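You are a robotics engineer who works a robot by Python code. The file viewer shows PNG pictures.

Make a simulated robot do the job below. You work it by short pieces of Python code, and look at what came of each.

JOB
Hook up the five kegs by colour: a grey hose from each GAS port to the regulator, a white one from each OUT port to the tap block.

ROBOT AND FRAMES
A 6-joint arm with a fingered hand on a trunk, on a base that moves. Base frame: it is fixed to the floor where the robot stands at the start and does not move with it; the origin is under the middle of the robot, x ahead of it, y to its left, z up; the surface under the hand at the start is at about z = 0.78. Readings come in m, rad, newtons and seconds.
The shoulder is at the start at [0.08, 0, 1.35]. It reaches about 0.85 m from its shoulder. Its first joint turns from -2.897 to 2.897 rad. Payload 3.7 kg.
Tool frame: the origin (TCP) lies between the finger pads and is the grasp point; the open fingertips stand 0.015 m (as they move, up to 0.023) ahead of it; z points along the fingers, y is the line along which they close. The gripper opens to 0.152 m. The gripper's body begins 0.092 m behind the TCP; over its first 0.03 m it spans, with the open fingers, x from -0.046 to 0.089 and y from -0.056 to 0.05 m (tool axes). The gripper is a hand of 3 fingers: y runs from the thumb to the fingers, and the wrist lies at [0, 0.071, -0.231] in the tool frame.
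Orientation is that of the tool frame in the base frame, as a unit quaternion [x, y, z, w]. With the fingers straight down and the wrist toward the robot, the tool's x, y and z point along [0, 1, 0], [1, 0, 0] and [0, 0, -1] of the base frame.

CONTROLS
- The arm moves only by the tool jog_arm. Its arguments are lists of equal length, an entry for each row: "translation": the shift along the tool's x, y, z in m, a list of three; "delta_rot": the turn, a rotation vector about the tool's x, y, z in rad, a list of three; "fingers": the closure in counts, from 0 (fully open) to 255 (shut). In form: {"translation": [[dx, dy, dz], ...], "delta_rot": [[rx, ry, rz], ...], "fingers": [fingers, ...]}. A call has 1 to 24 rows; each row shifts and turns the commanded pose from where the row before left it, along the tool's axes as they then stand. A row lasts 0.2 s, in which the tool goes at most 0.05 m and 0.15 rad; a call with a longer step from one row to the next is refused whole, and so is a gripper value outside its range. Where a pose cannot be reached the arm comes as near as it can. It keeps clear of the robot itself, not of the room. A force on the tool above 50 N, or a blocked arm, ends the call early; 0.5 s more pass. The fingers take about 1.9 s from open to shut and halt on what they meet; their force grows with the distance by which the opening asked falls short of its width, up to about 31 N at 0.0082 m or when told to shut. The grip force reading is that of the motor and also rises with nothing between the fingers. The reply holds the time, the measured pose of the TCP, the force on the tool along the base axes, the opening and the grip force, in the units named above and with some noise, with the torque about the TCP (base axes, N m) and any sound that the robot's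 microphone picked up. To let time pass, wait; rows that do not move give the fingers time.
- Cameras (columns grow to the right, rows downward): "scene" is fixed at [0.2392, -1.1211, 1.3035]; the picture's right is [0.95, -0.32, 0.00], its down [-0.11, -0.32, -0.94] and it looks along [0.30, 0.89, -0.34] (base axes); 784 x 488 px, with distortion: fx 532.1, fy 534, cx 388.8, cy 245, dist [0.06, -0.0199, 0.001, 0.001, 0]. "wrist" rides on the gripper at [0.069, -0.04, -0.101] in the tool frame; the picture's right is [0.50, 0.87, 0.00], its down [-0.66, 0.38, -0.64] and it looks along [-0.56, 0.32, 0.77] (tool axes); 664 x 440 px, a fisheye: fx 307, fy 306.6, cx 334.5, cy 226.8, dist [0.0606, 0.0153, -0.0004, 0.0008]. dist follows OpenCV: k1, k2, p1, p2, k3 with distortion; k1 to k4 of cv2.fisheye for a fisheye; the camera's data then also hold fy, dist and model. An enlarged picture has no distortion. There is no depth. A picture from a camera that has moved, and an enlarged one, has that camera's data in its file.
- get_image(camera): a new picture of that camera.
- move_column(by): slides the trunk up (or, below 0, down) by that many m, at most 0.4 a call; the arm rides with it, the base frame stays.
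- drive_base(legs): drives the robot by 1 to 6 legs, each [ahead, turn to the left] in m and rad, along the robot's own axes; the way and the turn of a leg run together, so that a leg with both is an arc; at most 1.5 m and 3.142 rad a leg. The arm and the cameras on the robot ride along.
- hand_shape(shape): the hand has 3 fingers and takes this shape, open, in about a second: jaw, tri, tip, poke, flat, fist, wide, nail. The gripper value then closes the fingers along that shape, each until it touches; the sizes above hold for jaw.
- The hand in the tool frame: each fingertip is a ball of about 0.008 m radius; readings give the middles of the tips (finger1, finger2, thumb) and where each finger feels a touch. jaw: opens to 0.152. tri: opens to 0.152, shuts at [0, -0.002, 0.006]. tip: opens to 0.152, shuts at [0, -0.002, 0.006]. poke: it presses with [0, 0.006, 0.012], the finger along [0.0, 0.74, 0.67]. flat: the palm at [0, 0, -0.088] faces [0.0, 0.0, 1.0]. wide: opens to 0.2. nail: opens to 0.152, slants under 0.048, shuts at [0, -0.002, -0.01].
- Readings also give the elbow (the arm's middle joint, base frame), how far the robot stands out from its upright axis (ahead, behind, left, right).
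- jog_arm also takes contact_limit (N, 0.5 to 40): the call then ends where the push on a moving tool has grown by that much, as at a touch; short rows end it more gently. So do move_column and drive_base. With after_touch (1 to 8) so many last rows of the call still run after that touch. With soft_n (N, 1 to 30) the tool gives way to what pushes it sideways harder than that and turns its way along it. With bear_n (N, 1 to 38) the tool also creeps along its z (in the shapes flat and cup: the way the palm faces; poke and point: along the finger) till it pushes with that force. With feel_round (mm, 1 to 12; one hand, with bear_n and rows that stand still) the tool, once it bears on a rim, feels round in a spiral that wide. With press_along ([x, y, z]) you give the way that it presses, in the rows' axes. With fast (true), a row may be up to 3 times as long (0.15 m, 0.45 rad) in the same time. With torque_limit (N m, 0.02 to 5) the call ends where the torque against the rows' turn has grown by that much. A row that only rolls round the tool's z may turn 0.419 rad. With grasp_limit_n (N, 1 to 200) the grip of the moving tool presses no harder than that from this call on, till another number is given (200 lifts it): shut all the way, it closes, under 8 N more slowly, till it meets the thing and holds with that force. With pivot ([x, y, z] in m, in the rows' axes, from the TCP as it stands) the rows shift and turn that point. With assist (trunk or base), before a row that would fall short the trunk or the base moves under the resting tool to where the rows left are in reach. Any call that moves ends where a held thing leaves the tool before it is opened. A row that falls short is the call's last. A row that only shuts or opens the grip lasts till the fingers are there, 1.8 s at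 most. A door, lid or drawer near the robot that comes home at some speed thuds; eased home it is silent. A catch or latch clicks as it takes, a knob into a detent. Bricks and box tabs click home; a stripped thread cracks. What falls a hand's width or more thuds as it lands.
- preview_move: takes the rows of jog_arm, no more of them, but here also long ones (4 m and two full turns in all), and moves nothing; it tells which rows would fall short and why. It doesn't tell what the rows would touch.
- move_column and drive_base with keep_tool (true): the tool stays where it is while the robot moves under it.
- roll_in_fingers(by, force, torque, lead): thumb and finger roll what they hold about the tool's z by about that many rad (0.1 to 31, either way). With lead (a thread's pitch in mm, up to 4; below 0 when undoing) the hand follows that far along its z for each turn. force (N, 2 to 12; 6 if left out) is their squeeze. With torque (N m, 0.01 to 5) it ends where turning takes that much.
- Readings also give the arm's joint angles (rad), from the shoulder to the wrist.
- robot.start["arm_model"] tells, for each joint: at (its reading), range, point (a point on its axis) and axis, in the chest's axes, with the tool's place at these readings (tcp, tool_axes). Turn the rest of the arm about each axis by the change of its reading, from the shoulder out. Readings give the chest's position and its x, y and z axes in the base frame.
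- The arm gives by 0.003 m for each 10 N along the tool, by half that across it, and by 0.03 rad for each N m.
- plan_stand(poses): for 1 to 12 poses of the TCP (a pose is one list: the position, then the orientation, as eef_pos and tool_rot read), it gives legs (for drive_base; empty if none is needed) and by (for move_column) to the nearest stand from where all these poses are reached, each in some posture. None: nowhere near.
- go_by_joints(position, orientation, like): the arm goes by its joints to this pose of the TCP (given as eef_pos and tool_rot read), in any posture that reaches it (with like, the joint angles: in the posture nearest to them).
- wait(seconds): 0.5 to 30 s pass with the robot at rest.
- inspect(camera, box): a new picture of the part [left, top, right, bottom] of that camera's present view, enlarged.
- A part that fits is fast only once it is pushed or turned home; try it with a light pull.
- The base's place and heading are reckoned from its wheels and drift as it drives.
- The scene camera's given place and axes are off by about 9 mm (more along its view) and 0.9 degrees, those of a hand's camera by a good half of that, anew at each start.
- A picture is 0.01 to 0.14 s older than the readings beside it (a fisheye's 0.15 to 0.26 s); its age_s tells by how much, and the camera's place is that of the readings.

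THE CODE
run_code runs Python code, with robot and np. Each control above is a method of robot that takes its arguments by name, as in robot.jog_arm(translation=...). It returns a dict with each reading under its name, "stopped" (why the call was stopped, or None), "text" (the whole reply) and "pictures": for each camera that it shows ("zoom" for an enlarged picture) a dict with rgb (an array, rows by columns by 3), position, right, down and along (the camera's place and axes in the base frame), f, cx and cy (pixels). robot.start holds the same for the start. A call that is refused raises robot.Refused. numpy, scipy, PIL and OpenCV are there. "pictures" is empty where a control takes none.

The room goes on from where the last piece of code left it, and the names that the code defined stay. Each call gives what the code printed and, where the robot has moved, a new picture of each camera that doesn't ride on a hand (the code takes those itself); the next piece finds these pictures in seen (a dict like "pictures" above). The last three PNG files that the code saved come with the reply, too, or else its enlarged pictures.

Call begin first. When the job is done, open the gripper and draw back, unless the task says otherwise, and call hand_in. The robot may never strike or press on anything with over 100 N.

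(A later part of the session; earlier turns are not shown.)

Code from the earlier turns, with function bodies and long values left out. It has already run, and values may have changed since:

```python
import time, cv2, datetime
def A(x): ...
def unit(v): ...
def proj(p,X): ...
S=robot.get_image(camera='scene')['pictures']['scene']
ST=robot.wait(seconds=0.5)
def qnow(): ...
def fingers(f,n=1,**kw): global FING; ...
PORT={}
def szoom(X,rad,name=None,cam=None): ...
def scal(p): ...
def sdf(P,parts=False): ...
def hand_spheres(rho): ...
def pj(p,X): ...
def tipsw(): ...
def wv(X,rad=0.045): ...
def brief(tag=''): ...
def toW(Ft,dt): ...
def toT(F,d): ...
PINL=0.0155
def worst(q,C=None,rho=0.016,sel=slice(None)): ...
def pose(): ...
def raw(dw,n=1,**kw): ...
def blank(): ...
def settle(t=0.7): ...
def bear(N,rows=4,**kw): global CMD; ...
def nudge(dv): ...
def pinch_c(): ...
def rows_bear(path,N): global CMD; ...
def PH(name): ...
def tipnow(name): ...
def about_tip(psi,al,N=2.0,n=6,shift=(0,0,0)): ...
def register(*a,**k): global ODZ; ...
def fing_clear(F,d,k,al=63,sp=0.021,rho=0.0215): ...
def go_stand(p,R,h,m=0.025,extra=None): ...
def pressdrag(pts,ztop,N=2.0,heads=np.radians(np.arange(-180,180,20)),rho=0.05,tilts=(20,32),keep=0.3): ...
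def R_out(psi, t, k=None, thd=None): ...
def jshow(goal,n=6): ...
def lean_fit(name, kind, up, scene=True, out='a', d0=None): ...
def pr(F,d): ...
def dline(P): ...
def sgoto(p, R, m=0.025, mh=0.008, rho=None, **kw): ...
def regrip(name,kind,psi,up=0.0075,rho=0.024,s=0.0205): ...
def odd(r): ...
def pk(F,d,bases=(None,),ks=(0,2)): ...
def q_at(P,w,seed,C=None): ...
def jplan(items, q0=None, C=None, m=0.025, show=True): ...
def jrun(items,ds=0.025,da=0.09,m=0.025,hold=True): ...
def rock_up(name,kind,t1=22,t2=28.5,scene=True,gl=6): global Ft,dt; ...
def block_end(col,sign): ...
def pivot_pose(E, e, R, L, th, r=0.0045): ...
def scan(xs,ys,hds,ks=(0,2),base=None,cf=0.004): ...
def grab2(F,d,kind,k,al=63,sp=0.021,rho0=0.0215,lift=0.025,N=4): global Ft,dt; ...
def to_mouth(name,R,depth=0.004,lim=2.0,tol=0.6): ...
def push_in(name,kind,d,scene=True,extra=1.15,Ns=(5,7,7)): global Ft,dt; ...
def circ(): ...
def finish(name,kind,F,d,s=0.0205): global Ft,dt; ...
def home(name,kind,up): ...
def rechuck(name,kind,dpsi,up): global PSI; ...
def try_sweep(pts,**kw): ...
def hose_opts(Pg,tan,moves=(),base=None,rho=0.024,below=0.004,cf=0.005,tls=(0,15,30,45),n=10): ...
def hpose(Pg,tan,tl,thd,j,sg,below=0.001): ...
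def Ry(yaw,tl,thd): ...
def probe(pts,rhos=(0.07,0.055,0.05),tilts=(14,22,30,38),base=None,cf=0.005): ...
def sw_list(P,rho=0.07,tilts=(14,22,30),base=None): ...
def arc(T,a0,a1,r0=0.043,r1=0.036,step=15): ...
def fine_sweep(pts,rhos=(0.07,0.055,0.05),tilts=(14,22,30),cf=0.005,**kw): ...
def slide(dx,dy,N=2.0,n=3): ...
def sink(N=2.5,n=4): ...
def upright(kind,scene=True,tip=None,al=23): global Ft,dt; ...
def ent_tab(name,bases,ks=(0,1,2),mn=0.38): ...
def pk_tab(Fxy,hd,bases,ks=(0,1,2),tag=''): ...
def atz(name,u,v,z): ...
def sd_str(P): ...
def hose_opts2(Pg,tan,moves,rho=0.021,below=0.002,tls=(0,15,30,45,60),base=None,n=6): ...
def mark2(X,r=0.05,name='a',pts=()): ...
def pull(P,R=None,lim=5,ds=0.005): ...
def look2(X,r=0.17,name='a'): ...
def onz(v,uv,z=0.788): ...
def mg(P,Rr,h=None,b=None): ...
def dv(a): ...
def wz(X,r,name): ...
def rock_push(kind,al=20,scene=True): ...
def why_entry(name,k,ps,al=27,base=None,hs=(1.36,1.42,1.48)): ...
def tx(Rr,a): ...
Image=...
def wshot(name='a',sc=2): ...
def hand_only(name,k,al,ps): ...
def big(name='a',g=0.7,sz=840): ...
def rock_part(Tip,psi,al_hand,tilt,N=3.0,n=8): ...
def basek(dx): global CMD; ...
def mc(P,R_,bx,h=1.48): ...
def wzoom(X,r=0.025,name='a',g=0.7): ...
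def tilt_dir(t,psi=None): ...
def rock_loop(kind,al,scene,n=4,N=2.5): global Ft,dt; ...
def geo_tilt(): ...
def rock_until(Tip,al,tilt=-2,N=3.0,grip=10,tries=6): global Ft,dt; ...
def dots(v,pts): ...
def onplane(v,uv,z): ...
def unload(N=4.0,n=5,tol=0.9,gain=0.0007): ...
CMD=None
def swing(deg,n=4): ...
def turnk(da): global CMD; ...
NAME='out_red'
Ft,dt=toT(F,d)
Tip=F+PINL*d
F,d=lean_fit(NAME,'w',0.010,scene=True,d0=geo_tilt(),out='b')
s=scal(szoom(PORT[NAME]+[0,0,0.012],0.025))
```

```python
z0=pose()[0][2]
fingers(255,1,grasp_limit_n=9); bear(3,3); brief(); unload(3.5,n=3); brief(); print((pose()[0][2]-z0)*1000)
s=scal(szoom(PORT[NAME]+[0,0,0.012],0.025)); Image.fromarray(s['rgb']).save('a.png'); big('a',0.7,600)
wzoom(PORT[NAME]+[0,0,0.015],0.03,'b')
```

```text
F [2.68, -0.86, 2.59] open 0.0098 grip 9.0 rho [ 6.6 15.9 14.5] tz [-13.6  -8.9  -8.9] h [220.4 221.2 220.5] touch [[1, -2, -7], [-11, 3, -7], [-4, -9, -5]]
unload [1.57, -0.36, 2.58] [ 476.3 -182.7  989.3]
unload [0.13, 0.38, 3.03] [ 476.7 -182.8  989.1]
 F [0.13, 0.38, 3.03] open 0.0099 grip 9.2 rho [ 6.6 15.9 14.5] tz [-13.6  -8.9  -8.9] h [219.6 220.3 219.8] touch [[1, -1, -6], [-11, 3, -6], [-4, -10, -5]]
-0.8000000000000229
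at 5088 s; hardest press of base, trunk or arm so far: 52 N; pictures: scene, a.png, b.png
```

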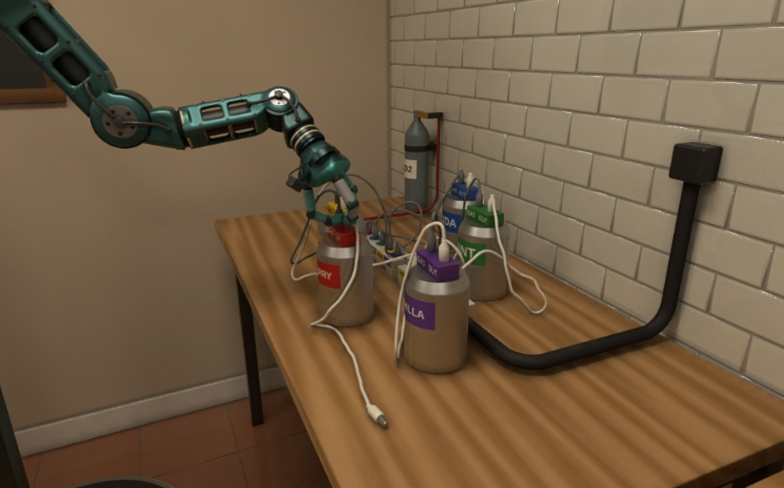

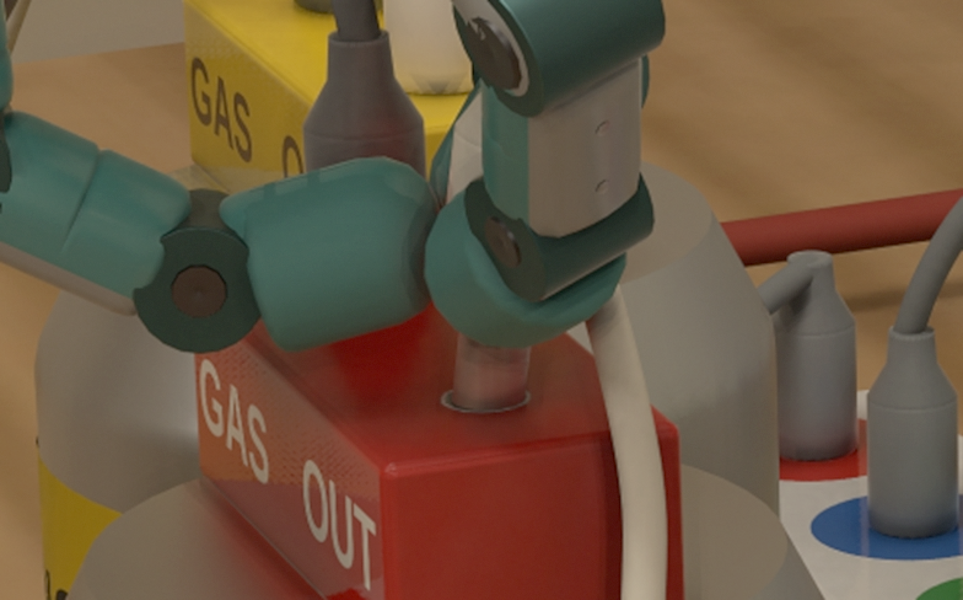

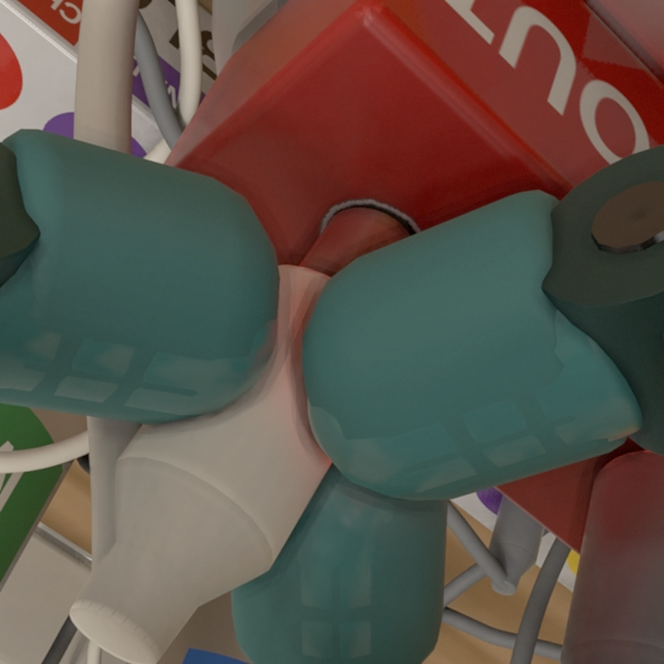

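```python
F,d=lean_fit(NAME,'w',0.012,scene=True,d0=unit(A([-0.08,0.03,-1])),out='b'); Ft,dt=toT(F,d)
fingers(255,1,grasp_limit_n=12)
for N in (4.5,6):
    bear(N,5); print(N,tipnow(NAME).round(1),ST['mean force'])
brief()
s=scal(szoom(PORT[NAME]+[0,0,0.012],0.025)); Image.fromarray(s['rgb']).save('a.png'); big('a',0.7,600)
```

```text
lean fit: face [ 0.7 -1.6 14.3] d [-0.051  0.116 -0.992] tilt 7.3 depth 1.1 [(68, 71, 174), (71, 89, 178)]
4.5 [ 1.3  1.  -2. ] [1.27, -0.05, 4.23]
6 [ 1.6  1.  -2.3] [1.04, -0.24, 5.06]
 F [1.04, -0.24, 5.06] open 0.0095 grip 11.6 rho [ 6.6 15.9 14.5] tz [-13.6  -8.9  -8.9] h [218.4 219.1 218.6] touch [[1, -1, -8], [-11, 3, -4], [-4, -10, -5]]
at 5091 s; hardest press of base, trunk or arm so far: 52 N; pictures: scene, b.png, a.png
```

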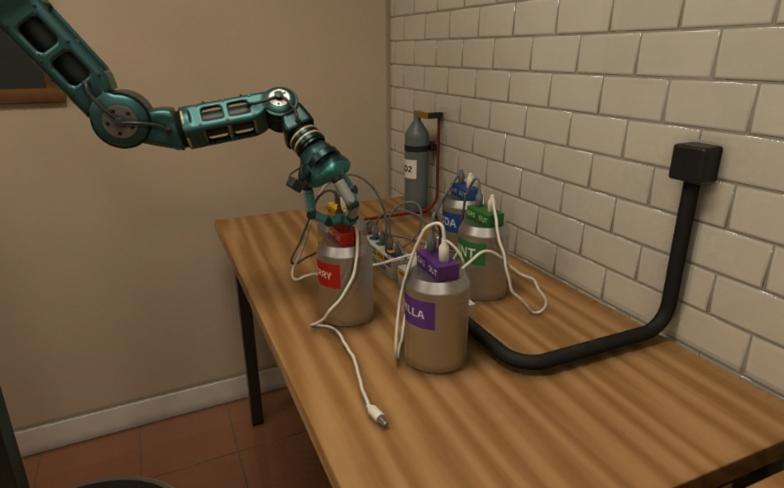

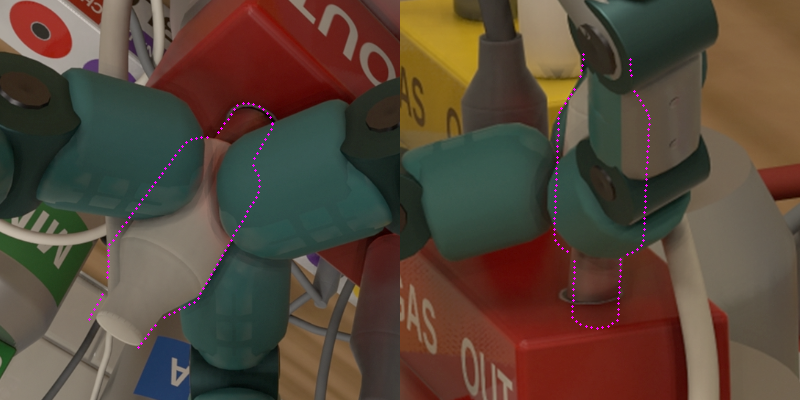

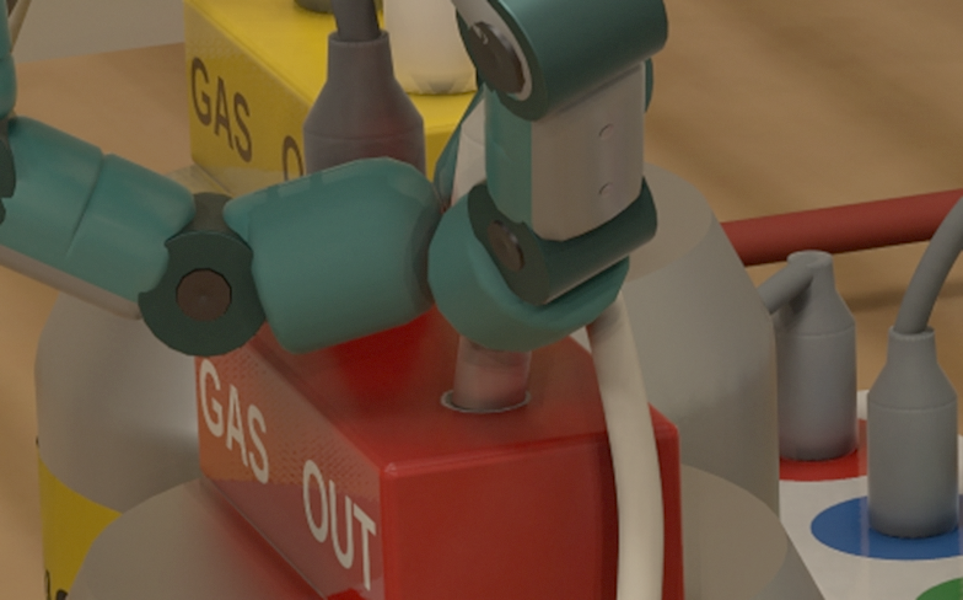

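```python
wzoom(PORT[NAME]+[0,0,0.003],0.012,'b')
bear(2.5,3); print(tipnow(NAME).round(1),ST['mean force'])
slide(-0.2,-1.3,N=2.5); brief()
e=sink(3.5,2)
s=scal(szoom(PORT[NAME]+[0,0,0.012],0.025)); Image.fromarray(s['rgb']).save('a.png'); big('a',0.7,600)
```

```text
[ 1.3  1.2 -2. ] [1.09, -0.12, 3.46]
slid [ 1.1  0.9 -1.9] [0.43, 1.23, 2.27]
 F [0.43, 1.23, 2.27] open 0.009 grip 12.1 rho [ 6.6 15.9 14.5] tz [-13.6  -8.9  -8.9] h [218.8 219.6 219. ] touch [[1, -1, -7], [-11, 3, -4], [-3, -10, -6]]
sink [ 1.3  0.7 -2. ] [0.08, 2.22, 2.74]
at 5095 s; hardest press of base, trunk or arm so far: 52 N; pictures: scene, b.png, a.png
```

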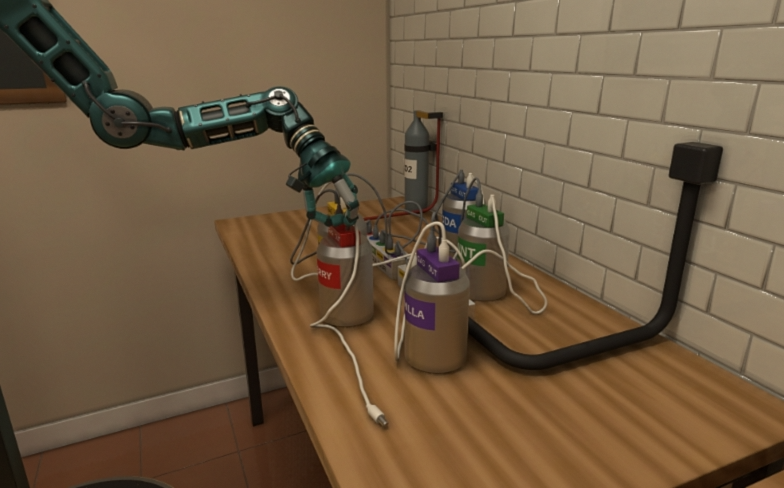

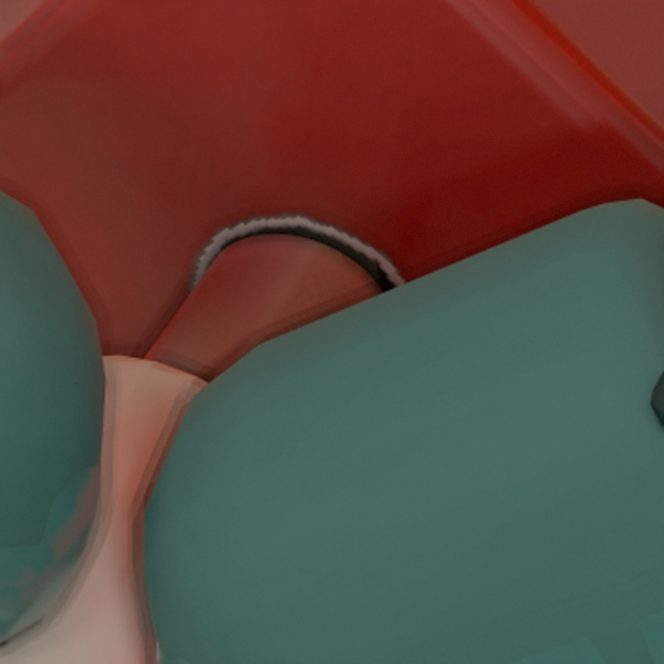

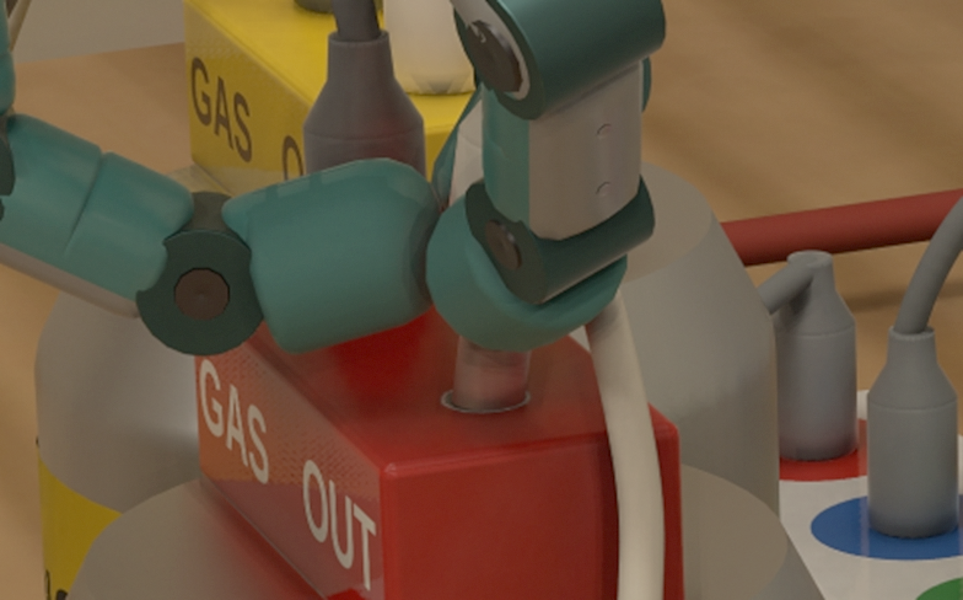

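```python
unload(3.0,n=3)
F,d=lean_fit(NAME,'w',0.013,scene=True,d0=d,out='b'); Ft,dt=toT(F,d)
F,d=push_in(NAME,'w',d,scene=True,extra=0.9,Ns=(5,7,8))
s=scal(szoom(PORT[NAME]+[0,0,0.012],0.025)); Image.fromarray(s['rgb']).save('c.png'); big('c',0.7,600)
```

```text
unload [0.8, 1.4, 2.68] [ 478.1 -182.1  988.3]
unload [0.49, -0.63, 2.82] [ 478.2 -181.7  988.3]
lean fit: face [-0.2 -2.5 14.9] d [ 0.001  0.143 -0.99 ] tilt 8.2 depth 0.4 [(72, 77, 167), (64, 84, 173)]
turned [-1.5 -1.5 -0.5]
 F [-0.14, -1.12, 2.63] open 0.0089 grip 12.5 rho [ 6.6 15.9 14.5] tz [-13.6  -8.9  -8.9] h [218.2 217.6 220.3] touch [[1, -1, -8], [-11, 3, -5], [-4, -10, -4]]
5 [-1.2 -1.4 -0.7] [0.04, -1.6, 4.47]
7 [ 0.9 -1.3 -2. ] [0.11, -1.87, 5.99]
8 [ 1.1 -1.3 -2.2] [-0.04, -1.85, 7.32]
 F [-0.04, -1.85, 7.32] open 0.0091 grip 12.0 rho [ 6.6 15.9 14.5] tz [-13.6  -8.9  -8.9] h [216.5 216.  218.6] touch [[0, -1, -7], [-11, 3, -6], [-3, -9, -4]]
lean fit: face [-0.   0.1 15.1] d [-0.022  0.011 -1.   ] tilt 1.4 depth 0.4 [(74, 83, 172), (64, 81, 183)]
alpha 23.4 side 7.5  sp 6.5  axis offset from pinch (u,v,z) mm [ 5.2 -3.7 -1.7]
at 5105 s; hardest press of base, trunk or arm so far: 52 N; pictures: scene, b.png, a.png, c.png
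```

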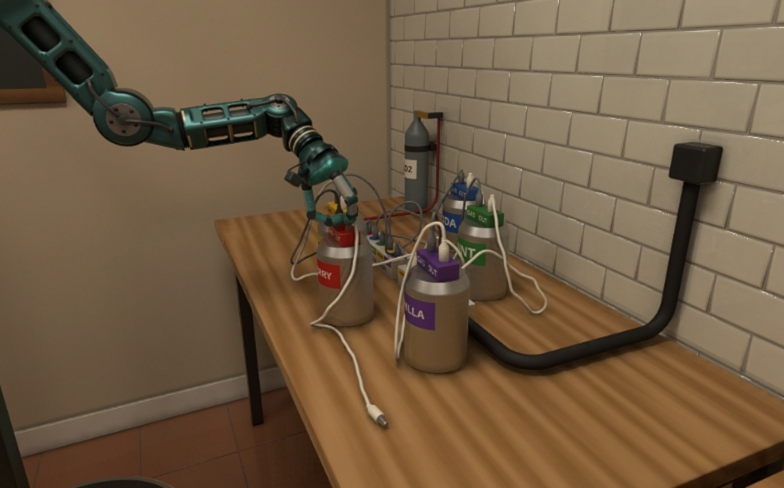

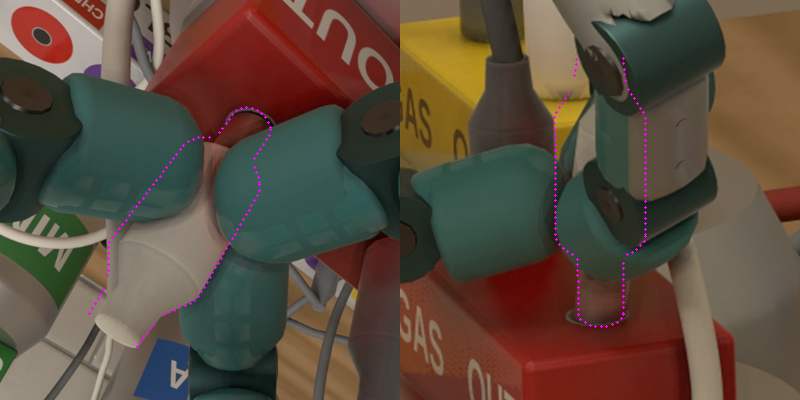

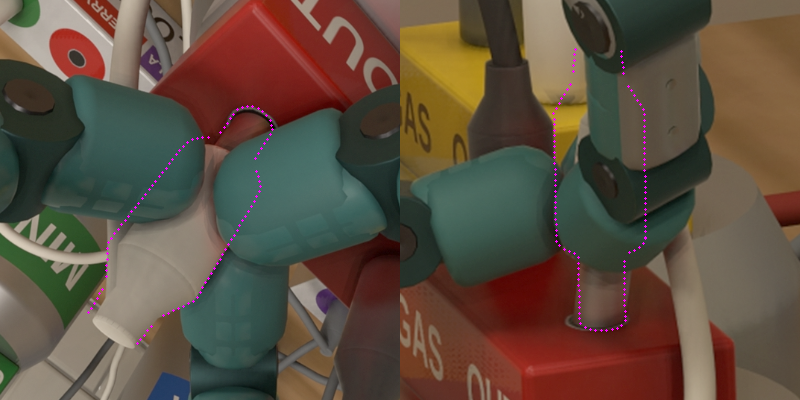

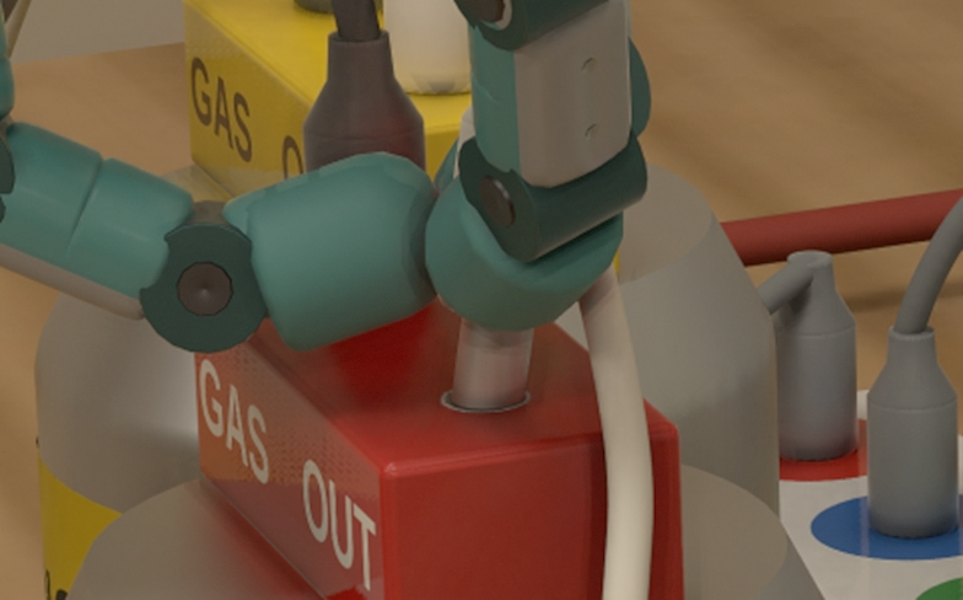

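```python
def pinview(name='a'):
    s=scal(szoom(PORT[NAME]+[0,0,0.005],0.012)); v=wv(PORT[NAME]+[0,0,0.002],0.012)
    Image.fromarray(np.concatenate([s['rgb'],cv2.resize(v['rgb'],(488,488))],1)).save(name+'.png'); big(name,0.7,488)
bear(1.2,6); print(tipnow(NAME).round(1),ST['mean force'])
slide(-1.0,-0.3,N=1.0); pinview('a')
e=sink(3.0,2); brief(); pinview('b')
```

```text
[-1.2  0.8  1.9] [-0.46, -1.16, 2.66]
slid [-1.4  0.4  2. ] [0.5, -0.69, 2.37]
sink [-1.4  0.4  2.1] [0.5, -1.25, 2.5]
 F [0.5, -1.25, 2.5] open 0.0075 grip 12.1 rho [ 6.6 15.9 15.7] tz [-13.6  -8.   -7.8] h [219.  217.4 220.5] touch [[0, -1, -7], [-10, 3, -5], [-3, -10, -4]]
at 5110 s; hardest press of base, trunk or arm so far: 52 N; pictures: scene, a.png, b.png
```

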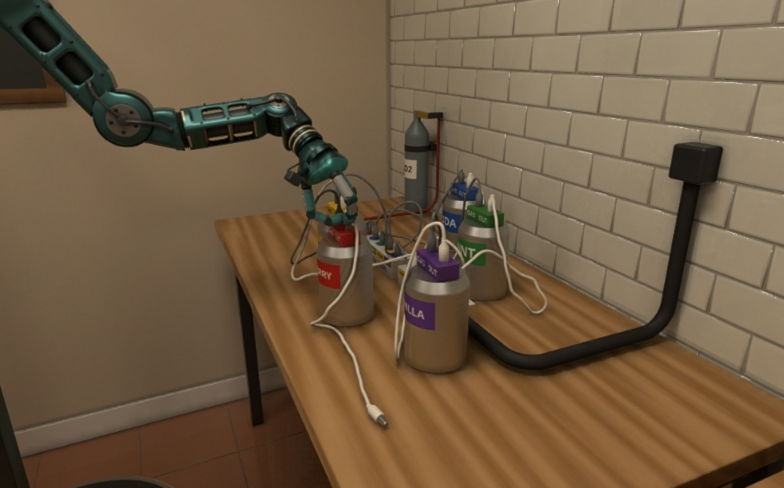

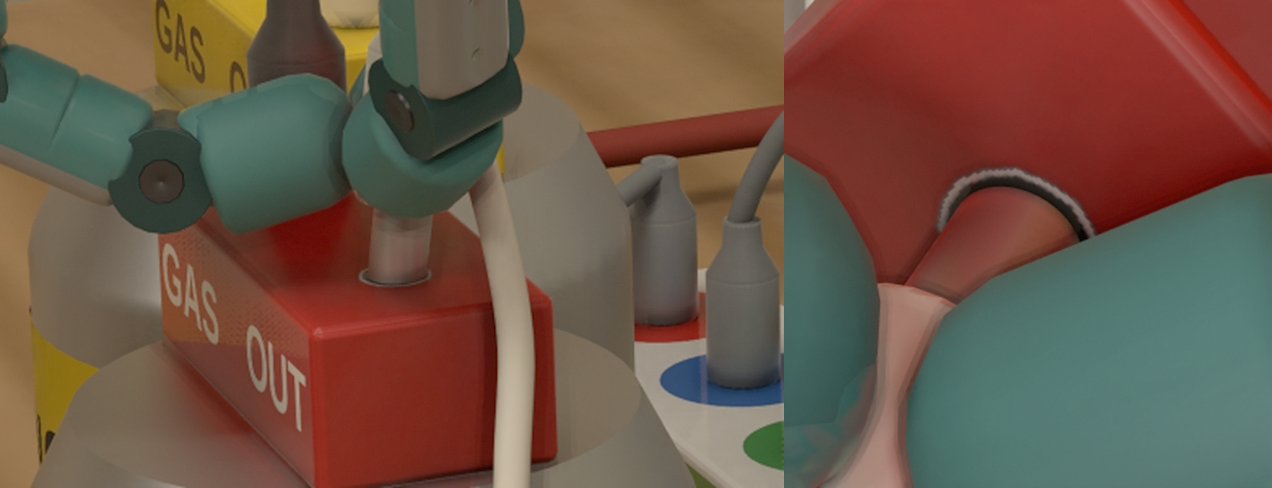

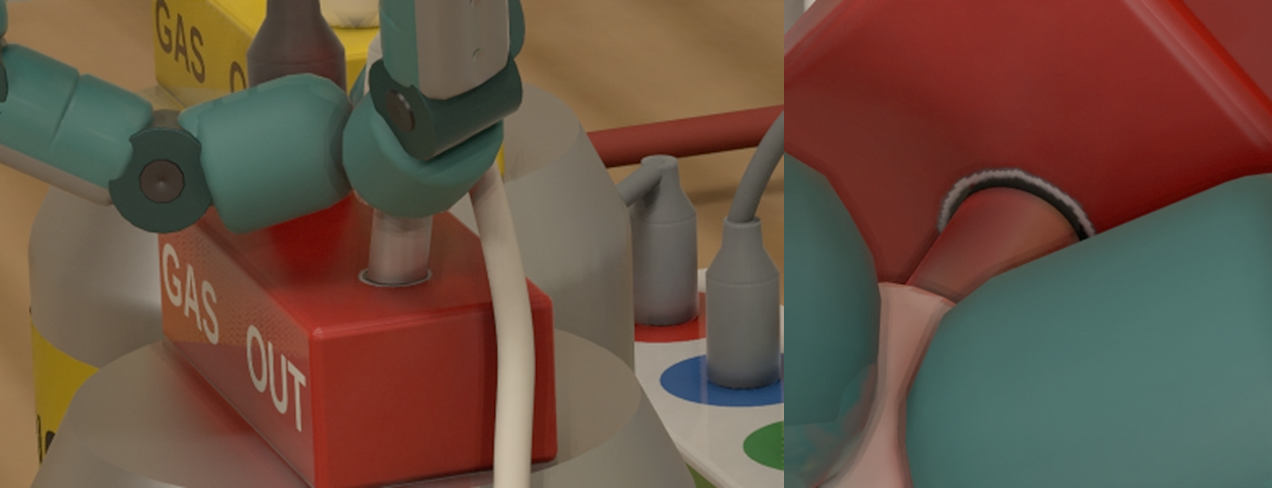

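```python
fingers(255,1,grasp_limit_n=9)
for i in range(4):
    nudge([0,0,0.0007]); settle(0.6); print(tipnow(NAME).round(1),ST['mean force'])
    if ST['mean force'][2]<0.1: break
brief(); pinview('a')
```

```text
[-1.6  0.5  2.1] [0.37, -0.48, 2.84]
[-1.6  0.5  2.1] [0.68, -0.08, 2.92]
[-1.6  0.5  2.1] [0.38, -0.05, 2.29]
[-1.6  0.5  2.1] [1.0, -0.31, 2.54]
 F [1.0, -0.31, 2.54] open 0.0078 grip 8.7 rho [ 6.6 15.9 15.7] tz [-13.6  -8.   -7.8] h [219.  217.4 220.5] touch [[0, -1, -7], [-11, 3, -6], [-3, -10, -5]]
at 5114 s; hardest press of base, trunk or arm so far: 52 N; pictures: scene, a.png
```

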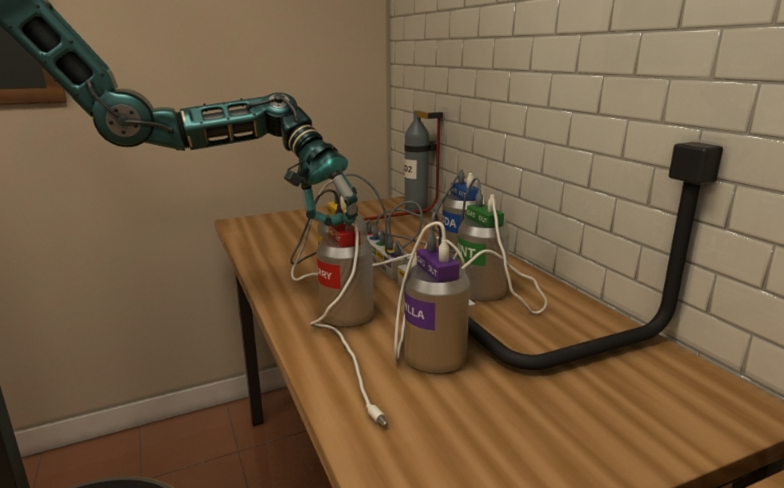

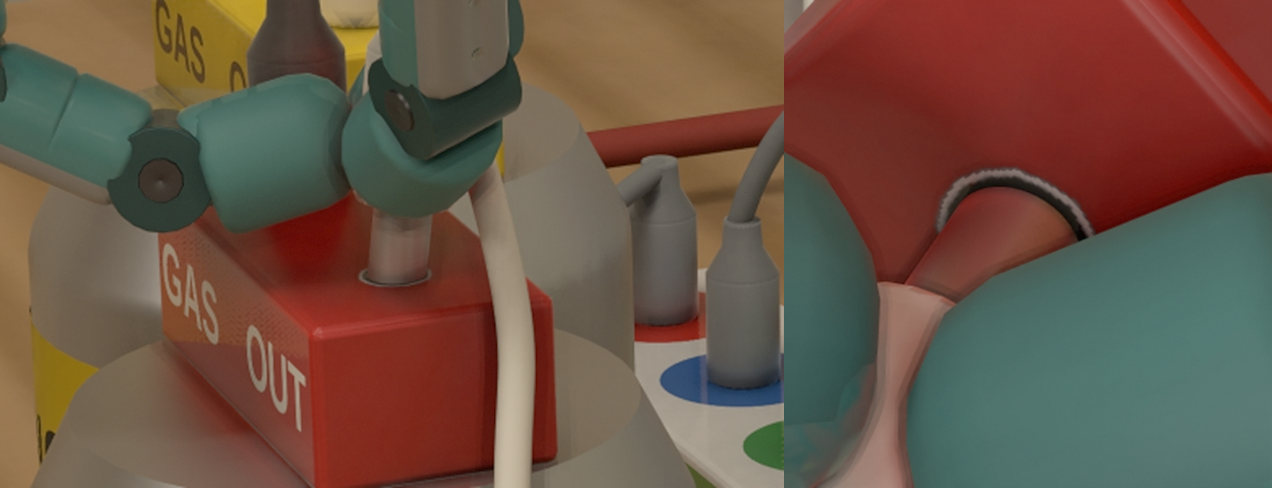

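```python
blank()
print(CMD, pose()[0]); print(ST['text'][:900])
```

```text
(array([ 0.4783, -0.1808,  0.9893]), array([[-0.9125, -0.2412,  0.3304],
       [-0.3193,  0.9249, -0.2065],
       [-0.2558, -0.2939, -0.921 ]])) [ 0.4783 -0.1808  0.9888]
time: 5114.3
eef_pos: [0.4952, -0.1885, 0.989]
tool_rot: [-0.151, 0.968, -0.128, 0.152]
wrist_force: [0.7, -1.2, 3.3]
mean force: [1.0, -0.31, 2.54]
wrist_torque: [0.0, -0.01, -0.01]
opening: 0.0078
grip_force: 8.7
shape: nail
fingertips: [[0.006, 0.0027, -0.0136], [-0.0139, 0.0078, -0.008], [0.0004, -0.0157, -0.0078]]
touch: [[-0.0004, -0.0007, -0.0071], [-0.0107, 0.0026, -0.0059], [-0.0031, -0.0096, -0.0047]]
joint angles: [-0.038, 0.459, 0.0, 1.222, -0.942, -1.239, -1.614]
elbow: [0.1386, -0.0878, 1.1868]
trunk travel left (down, up): [-0.837, 0.003]
robot x, y, heading: [-0.1253, -0.0987, 0.008]
stands out: [0.661, 0.268, 0.304, 0.304]
chest position: [-0.1257, -0.099, 1.4771]
chest axes: [[1.0, 0.0088, 0.0002], [-0.0088, 1.0, 0.0], [-0.0002, 0.0, 1.0]]
hardest press of base, trunk or arm so far: 52 N
stops so far: 1
at 5114 s; hardest press of base, trunk or arm so far: 52 N; pictures: a.png
```

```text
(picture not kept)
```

```python
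CMD=None
for i in range(5):
    raw([0,0,0.0008]); settle(0.6); print(tipnow(NAME).round(1),ST['mean force'])
    if ST['mean force'][2]<0.1: break
brief(); pinview('a')
```

```text
[-1.7  0.5  2.3] [0.34, 0.06, 0.92]
[-1.5  1.9  2.4] [-0.13, 0.04, -1.34]
 F [-0.13, 0.04, -1.34] open 0.0078 grip 6.1 rho [ 6.8 15.9 15.7] tz [-12.9  -8.   -7.8] h [218.6 217.7 220.8] touch [[1, -1, -6], [-11, 3, -6], [-2, -10, -6]]
at 5116 s; hardest press of base, trunk or arm so far: 52 N; pictures: scene, a.png
```

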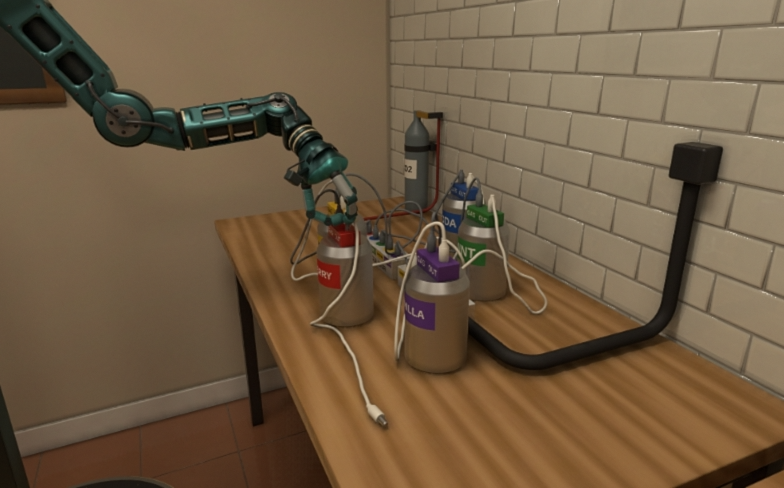

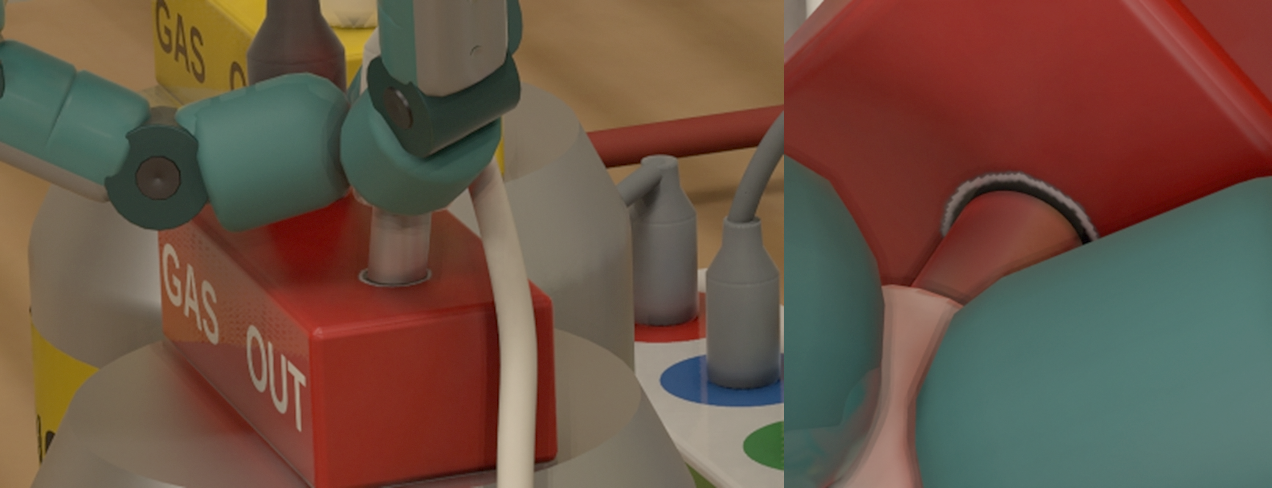

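```python
fingers(255,1,grasp_limit_n=11)
raw([-0.0004,-0.0006,0]); settle(0.5); print(tipnow(NAME).round(1),ST['mean force'])
for N in (2,3.5,5.5):
    bear(N,5); print(N,tipnow(NAME).round(1),ST['mean force'])
brief(); pinview('a')
```

```text
[-1.3  1.8  2.6] [-0.45, 0.1, -1.44]
2 [-1.1  1.9  2.3] [-0.26, -0.47, 1.59]
3.5 [-1.5  1.7  1.7] [1.33, -0.05, 3.17]
5.5 [-1.6  1.9  1.5] [1.32, -0.6, 4.43]
 F [1.32, -0.6, 4.43] open 0.0079 grip 10.8 rho [ 5.4 15.9 15.7] tz [-14.8  -8.   -7.8] h [219.8 216.9 219.9] touch [[0, 0, -8], [-11, 4, -5], [-2, -10, -4]]
at 5122 s; hardest press of base, trunk or arm so far: 52 N; pictures: scene, a.png
```

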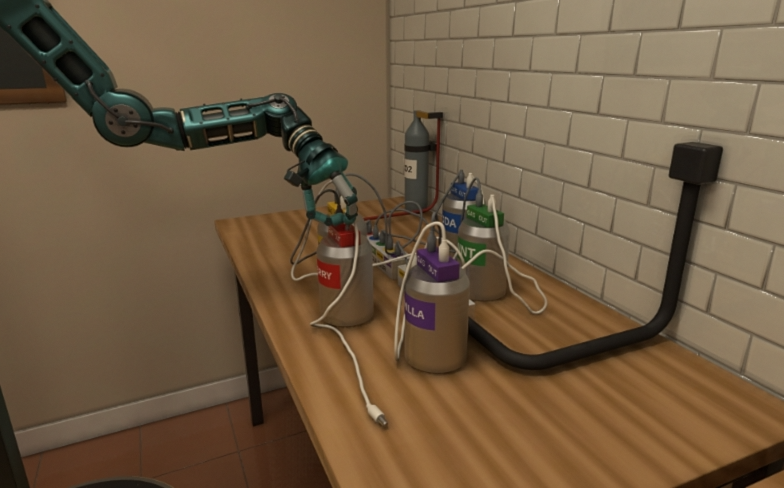

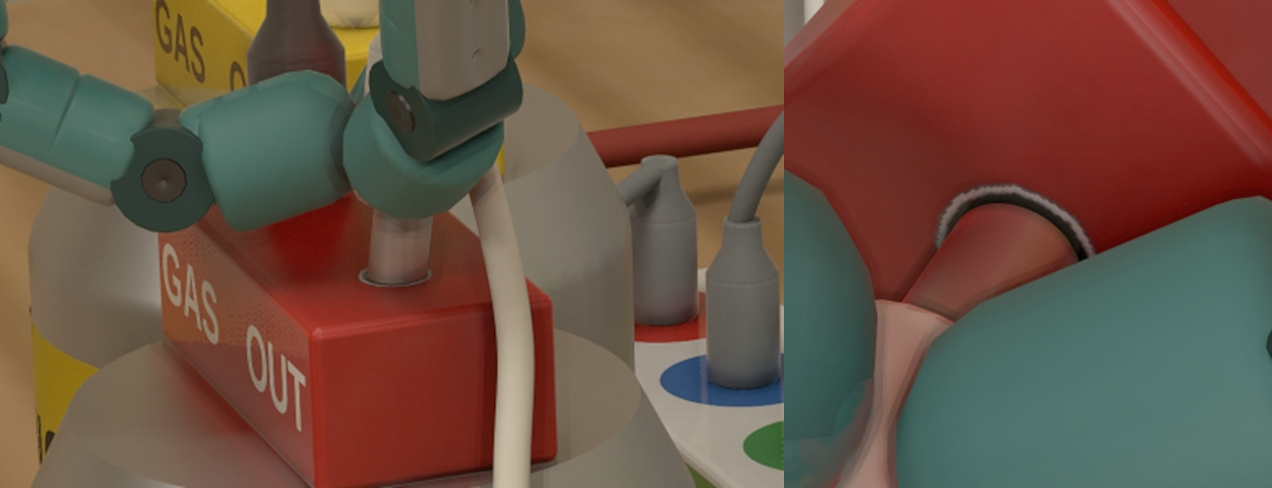

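```python
T=[];Fs=[]
for i in range(4):
    settle(0.5); T.append(ST['wrist_torque']); Fs.append(ST['mean force'])
print(np.mean(T,0),np.mean(Fs,0)); p,R=pose(); print((PH(NAME)-p)*1000, np.cross(PH(NAME)-p,np.mean(Fs,0)))
print(worst(qnow(),None,0.012)); H=hand_spheres(0.015); X=p+H[:,:3]@R.T; print(((sdf(X)-H[:,3])*1000).round(0)); print((tipsw()-PH(NAME))*1000, PINL)
look2(PORT[NAME]+[0,0,0.04],0.07,'a'); big('a',0.7,560)
s=robot.inspect(camera='scene',box=[int(x) for x in np.r_[proj(scal(S),PORT[NAME]+[0,0,0.008])[0]-[16,10],proj(scal(S),PORT[NAME]+[0,0,0.008])[0]+[16,10]]])['pictures']['zoom']; Image.fromarray(s['rgb']).save('b.png'); big('b',0.7,600)
```

```text
[-0.0175 -0.0425 -0.    ] [ 1.585 -1.065  5.195]
[ -1.0715  -3.1993 -12.4366] [-0.0299 -0.0141  0.0062]
(1, 5, 0.0076)
[ 10.   8.   9.  24.  39.  40.  41.  15.  12.  10.  10.  18.  24.  32.  18.  23.  29.  46.  62.  72.  74.  40.  39.  72.  37. 101.  94.  54.  74.]
[[-8.6987  7.4427 24.0226]
 [ 9.1442 16.5064 21.143 ]
 [ 1.8942 -9.8649 24.1044]] 0.0155
at 5124 s; hardest press of base, trunk or arm so far: 52 N; pictures: scene, a.png, b.png
```

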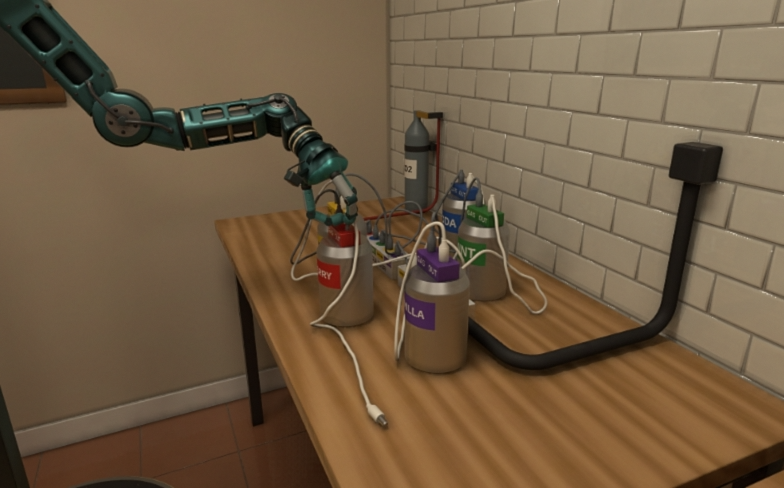

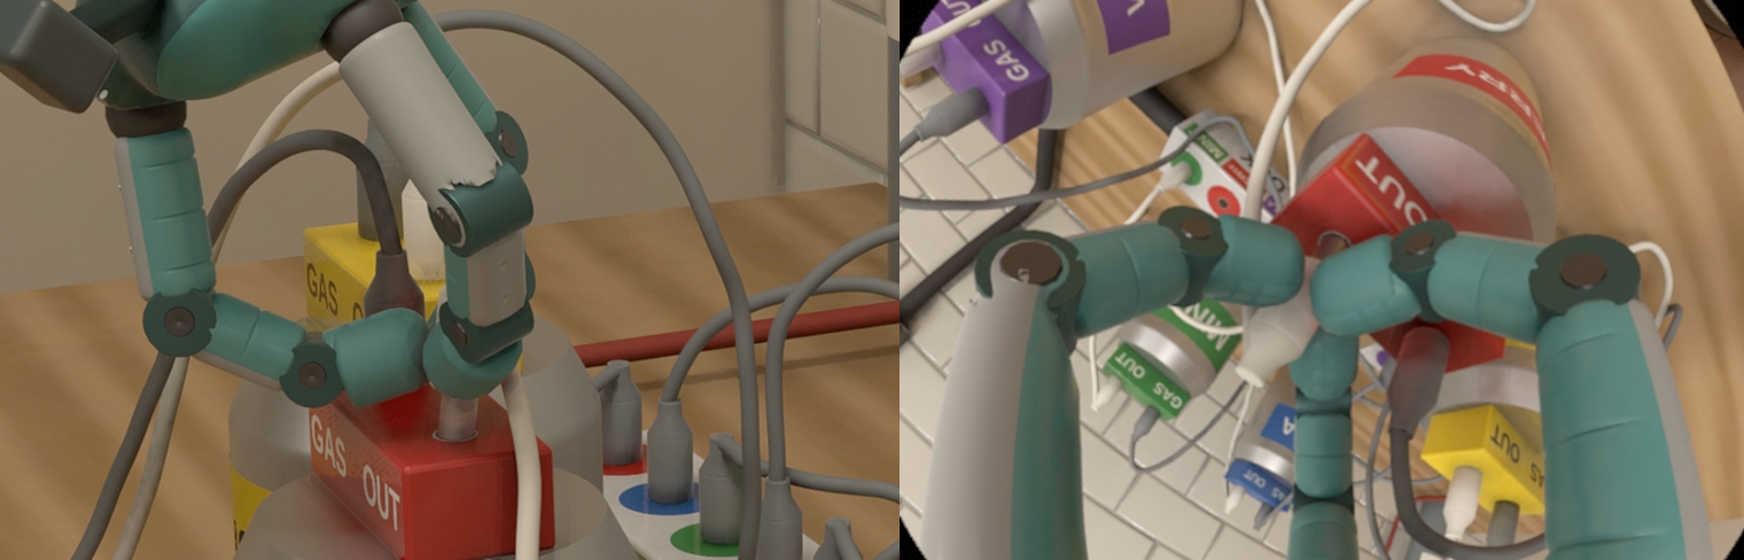

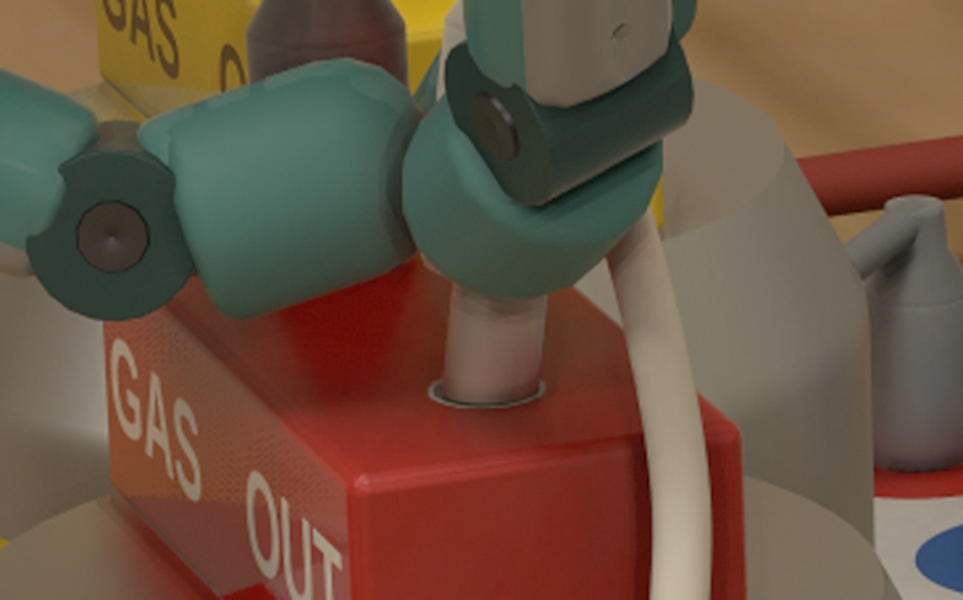

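```python
def pinx():
    c=proj(scal(S),PORT[NAME]+[0,0,0.008])[0]
    s=robot.inspect(camera='scene',box=[int(x) for x in np.r_[c-[16,10],c+[16,10]]])['pictures']['zoom']; return s['rgb']
fingers(255,1,grasp_limit_n=10); bear(1.5,6); z0=pose()[0][2]; ims=[]
for i in range(3):
    p,R=pose(); rows_bear([(p+A([-0.7,-0.4,0])/1000*t,R) for t in (0.5,1,1)],1.5); bear(1.5,4)
    print(tipnow(NAME).round(1),ST['mean force'],ST['wrist_torque']); v=wv(PORT[NAME]+[0,0,0.002],0.012)
    ims.append(np.concatenate([cv2.resize(pinx(),(480,300))[:,90:390],cv2.resize(v['rgb'],(300,300))],0))
    if pose()[0][2]<z0-0.001 or np.linalg.norm(ST['mean force'][:2])>2.8: break
Image.fromarray(np.concatenate(ims,1)).save('a.png'); big('a',0.7,800)
```

```text
[-2.1  1.4  1.3] [2.54, 0.63, 1.31] [0.02, -0.03, 0.01]
[-2.3  1.4  1.4] [2.87, 0.61, 1.0] [0.03, -0.08, 0.0]
at 5129 s; hardest press of base, trunk or arm so far: 52 N; pictures: scene, a.png
```

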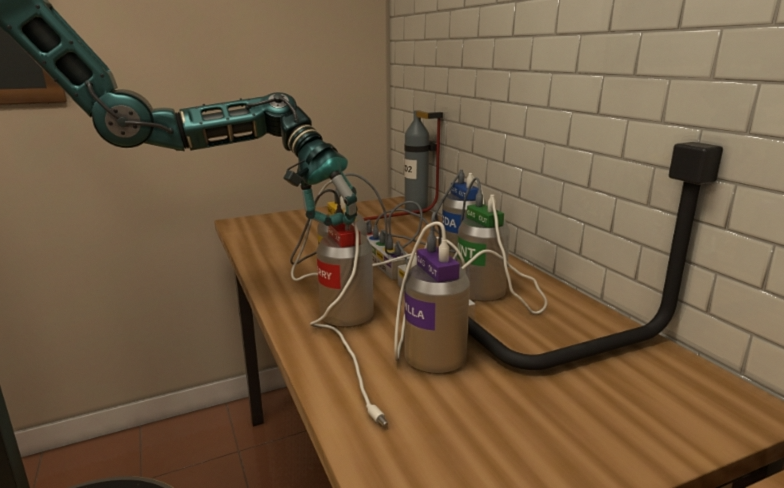

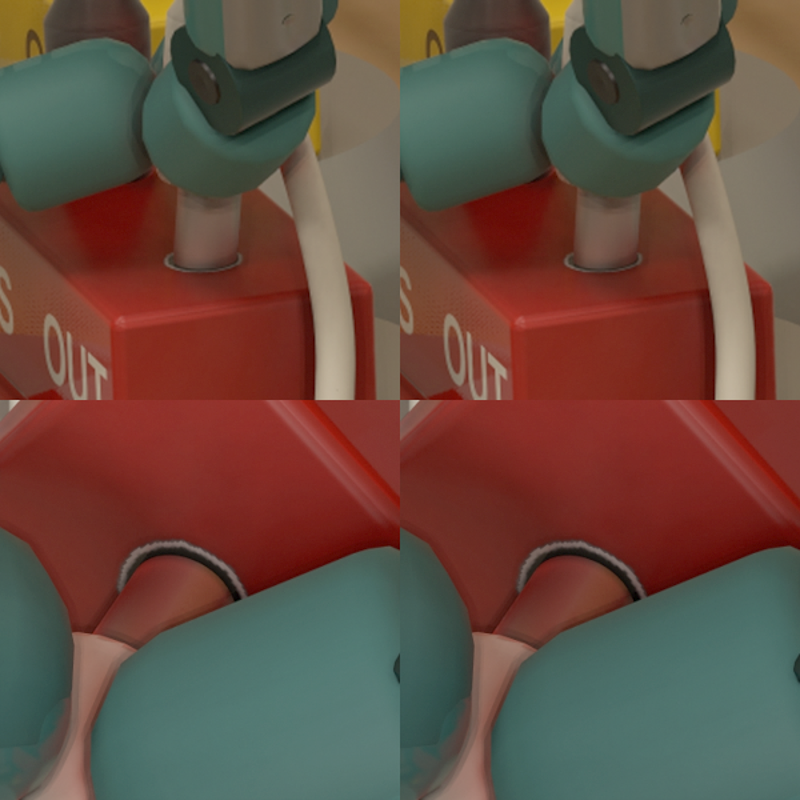

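```python
unload(1.5,n=3,gain=0.0005); brief()
VW=wv(PORT[NAME]+[0,0,0.03],0.028); im=VW['rgb'].copy()
P=PH(NAME); print(pj(VW,A([P+[0,0,z] for z in (0,0.015,0.035,0.05)])).round(0), VW['position']-P)
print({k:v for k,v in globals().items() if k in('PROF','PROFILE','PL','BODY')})
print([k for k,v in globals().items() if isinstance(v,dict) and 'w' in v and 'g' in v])
Image.fromarray(im).save('a.png'); big('a',0.7,996)
```

```text
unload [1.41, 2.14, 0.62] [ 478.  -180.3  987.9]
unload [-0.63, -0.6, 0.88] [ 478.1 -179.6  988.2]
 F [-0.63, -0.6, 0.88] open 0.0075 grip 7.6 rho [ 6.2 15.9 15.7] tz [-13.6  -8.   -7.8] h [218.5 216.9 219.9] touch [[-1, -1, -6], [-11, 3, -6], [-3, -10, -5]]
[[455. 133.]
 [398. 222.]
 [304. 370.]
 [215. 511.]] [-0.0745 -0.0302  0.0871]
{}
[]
at 5133 s; hardest press of base, trunk or arm so far: 52 N; pictures: scene, a.png
```

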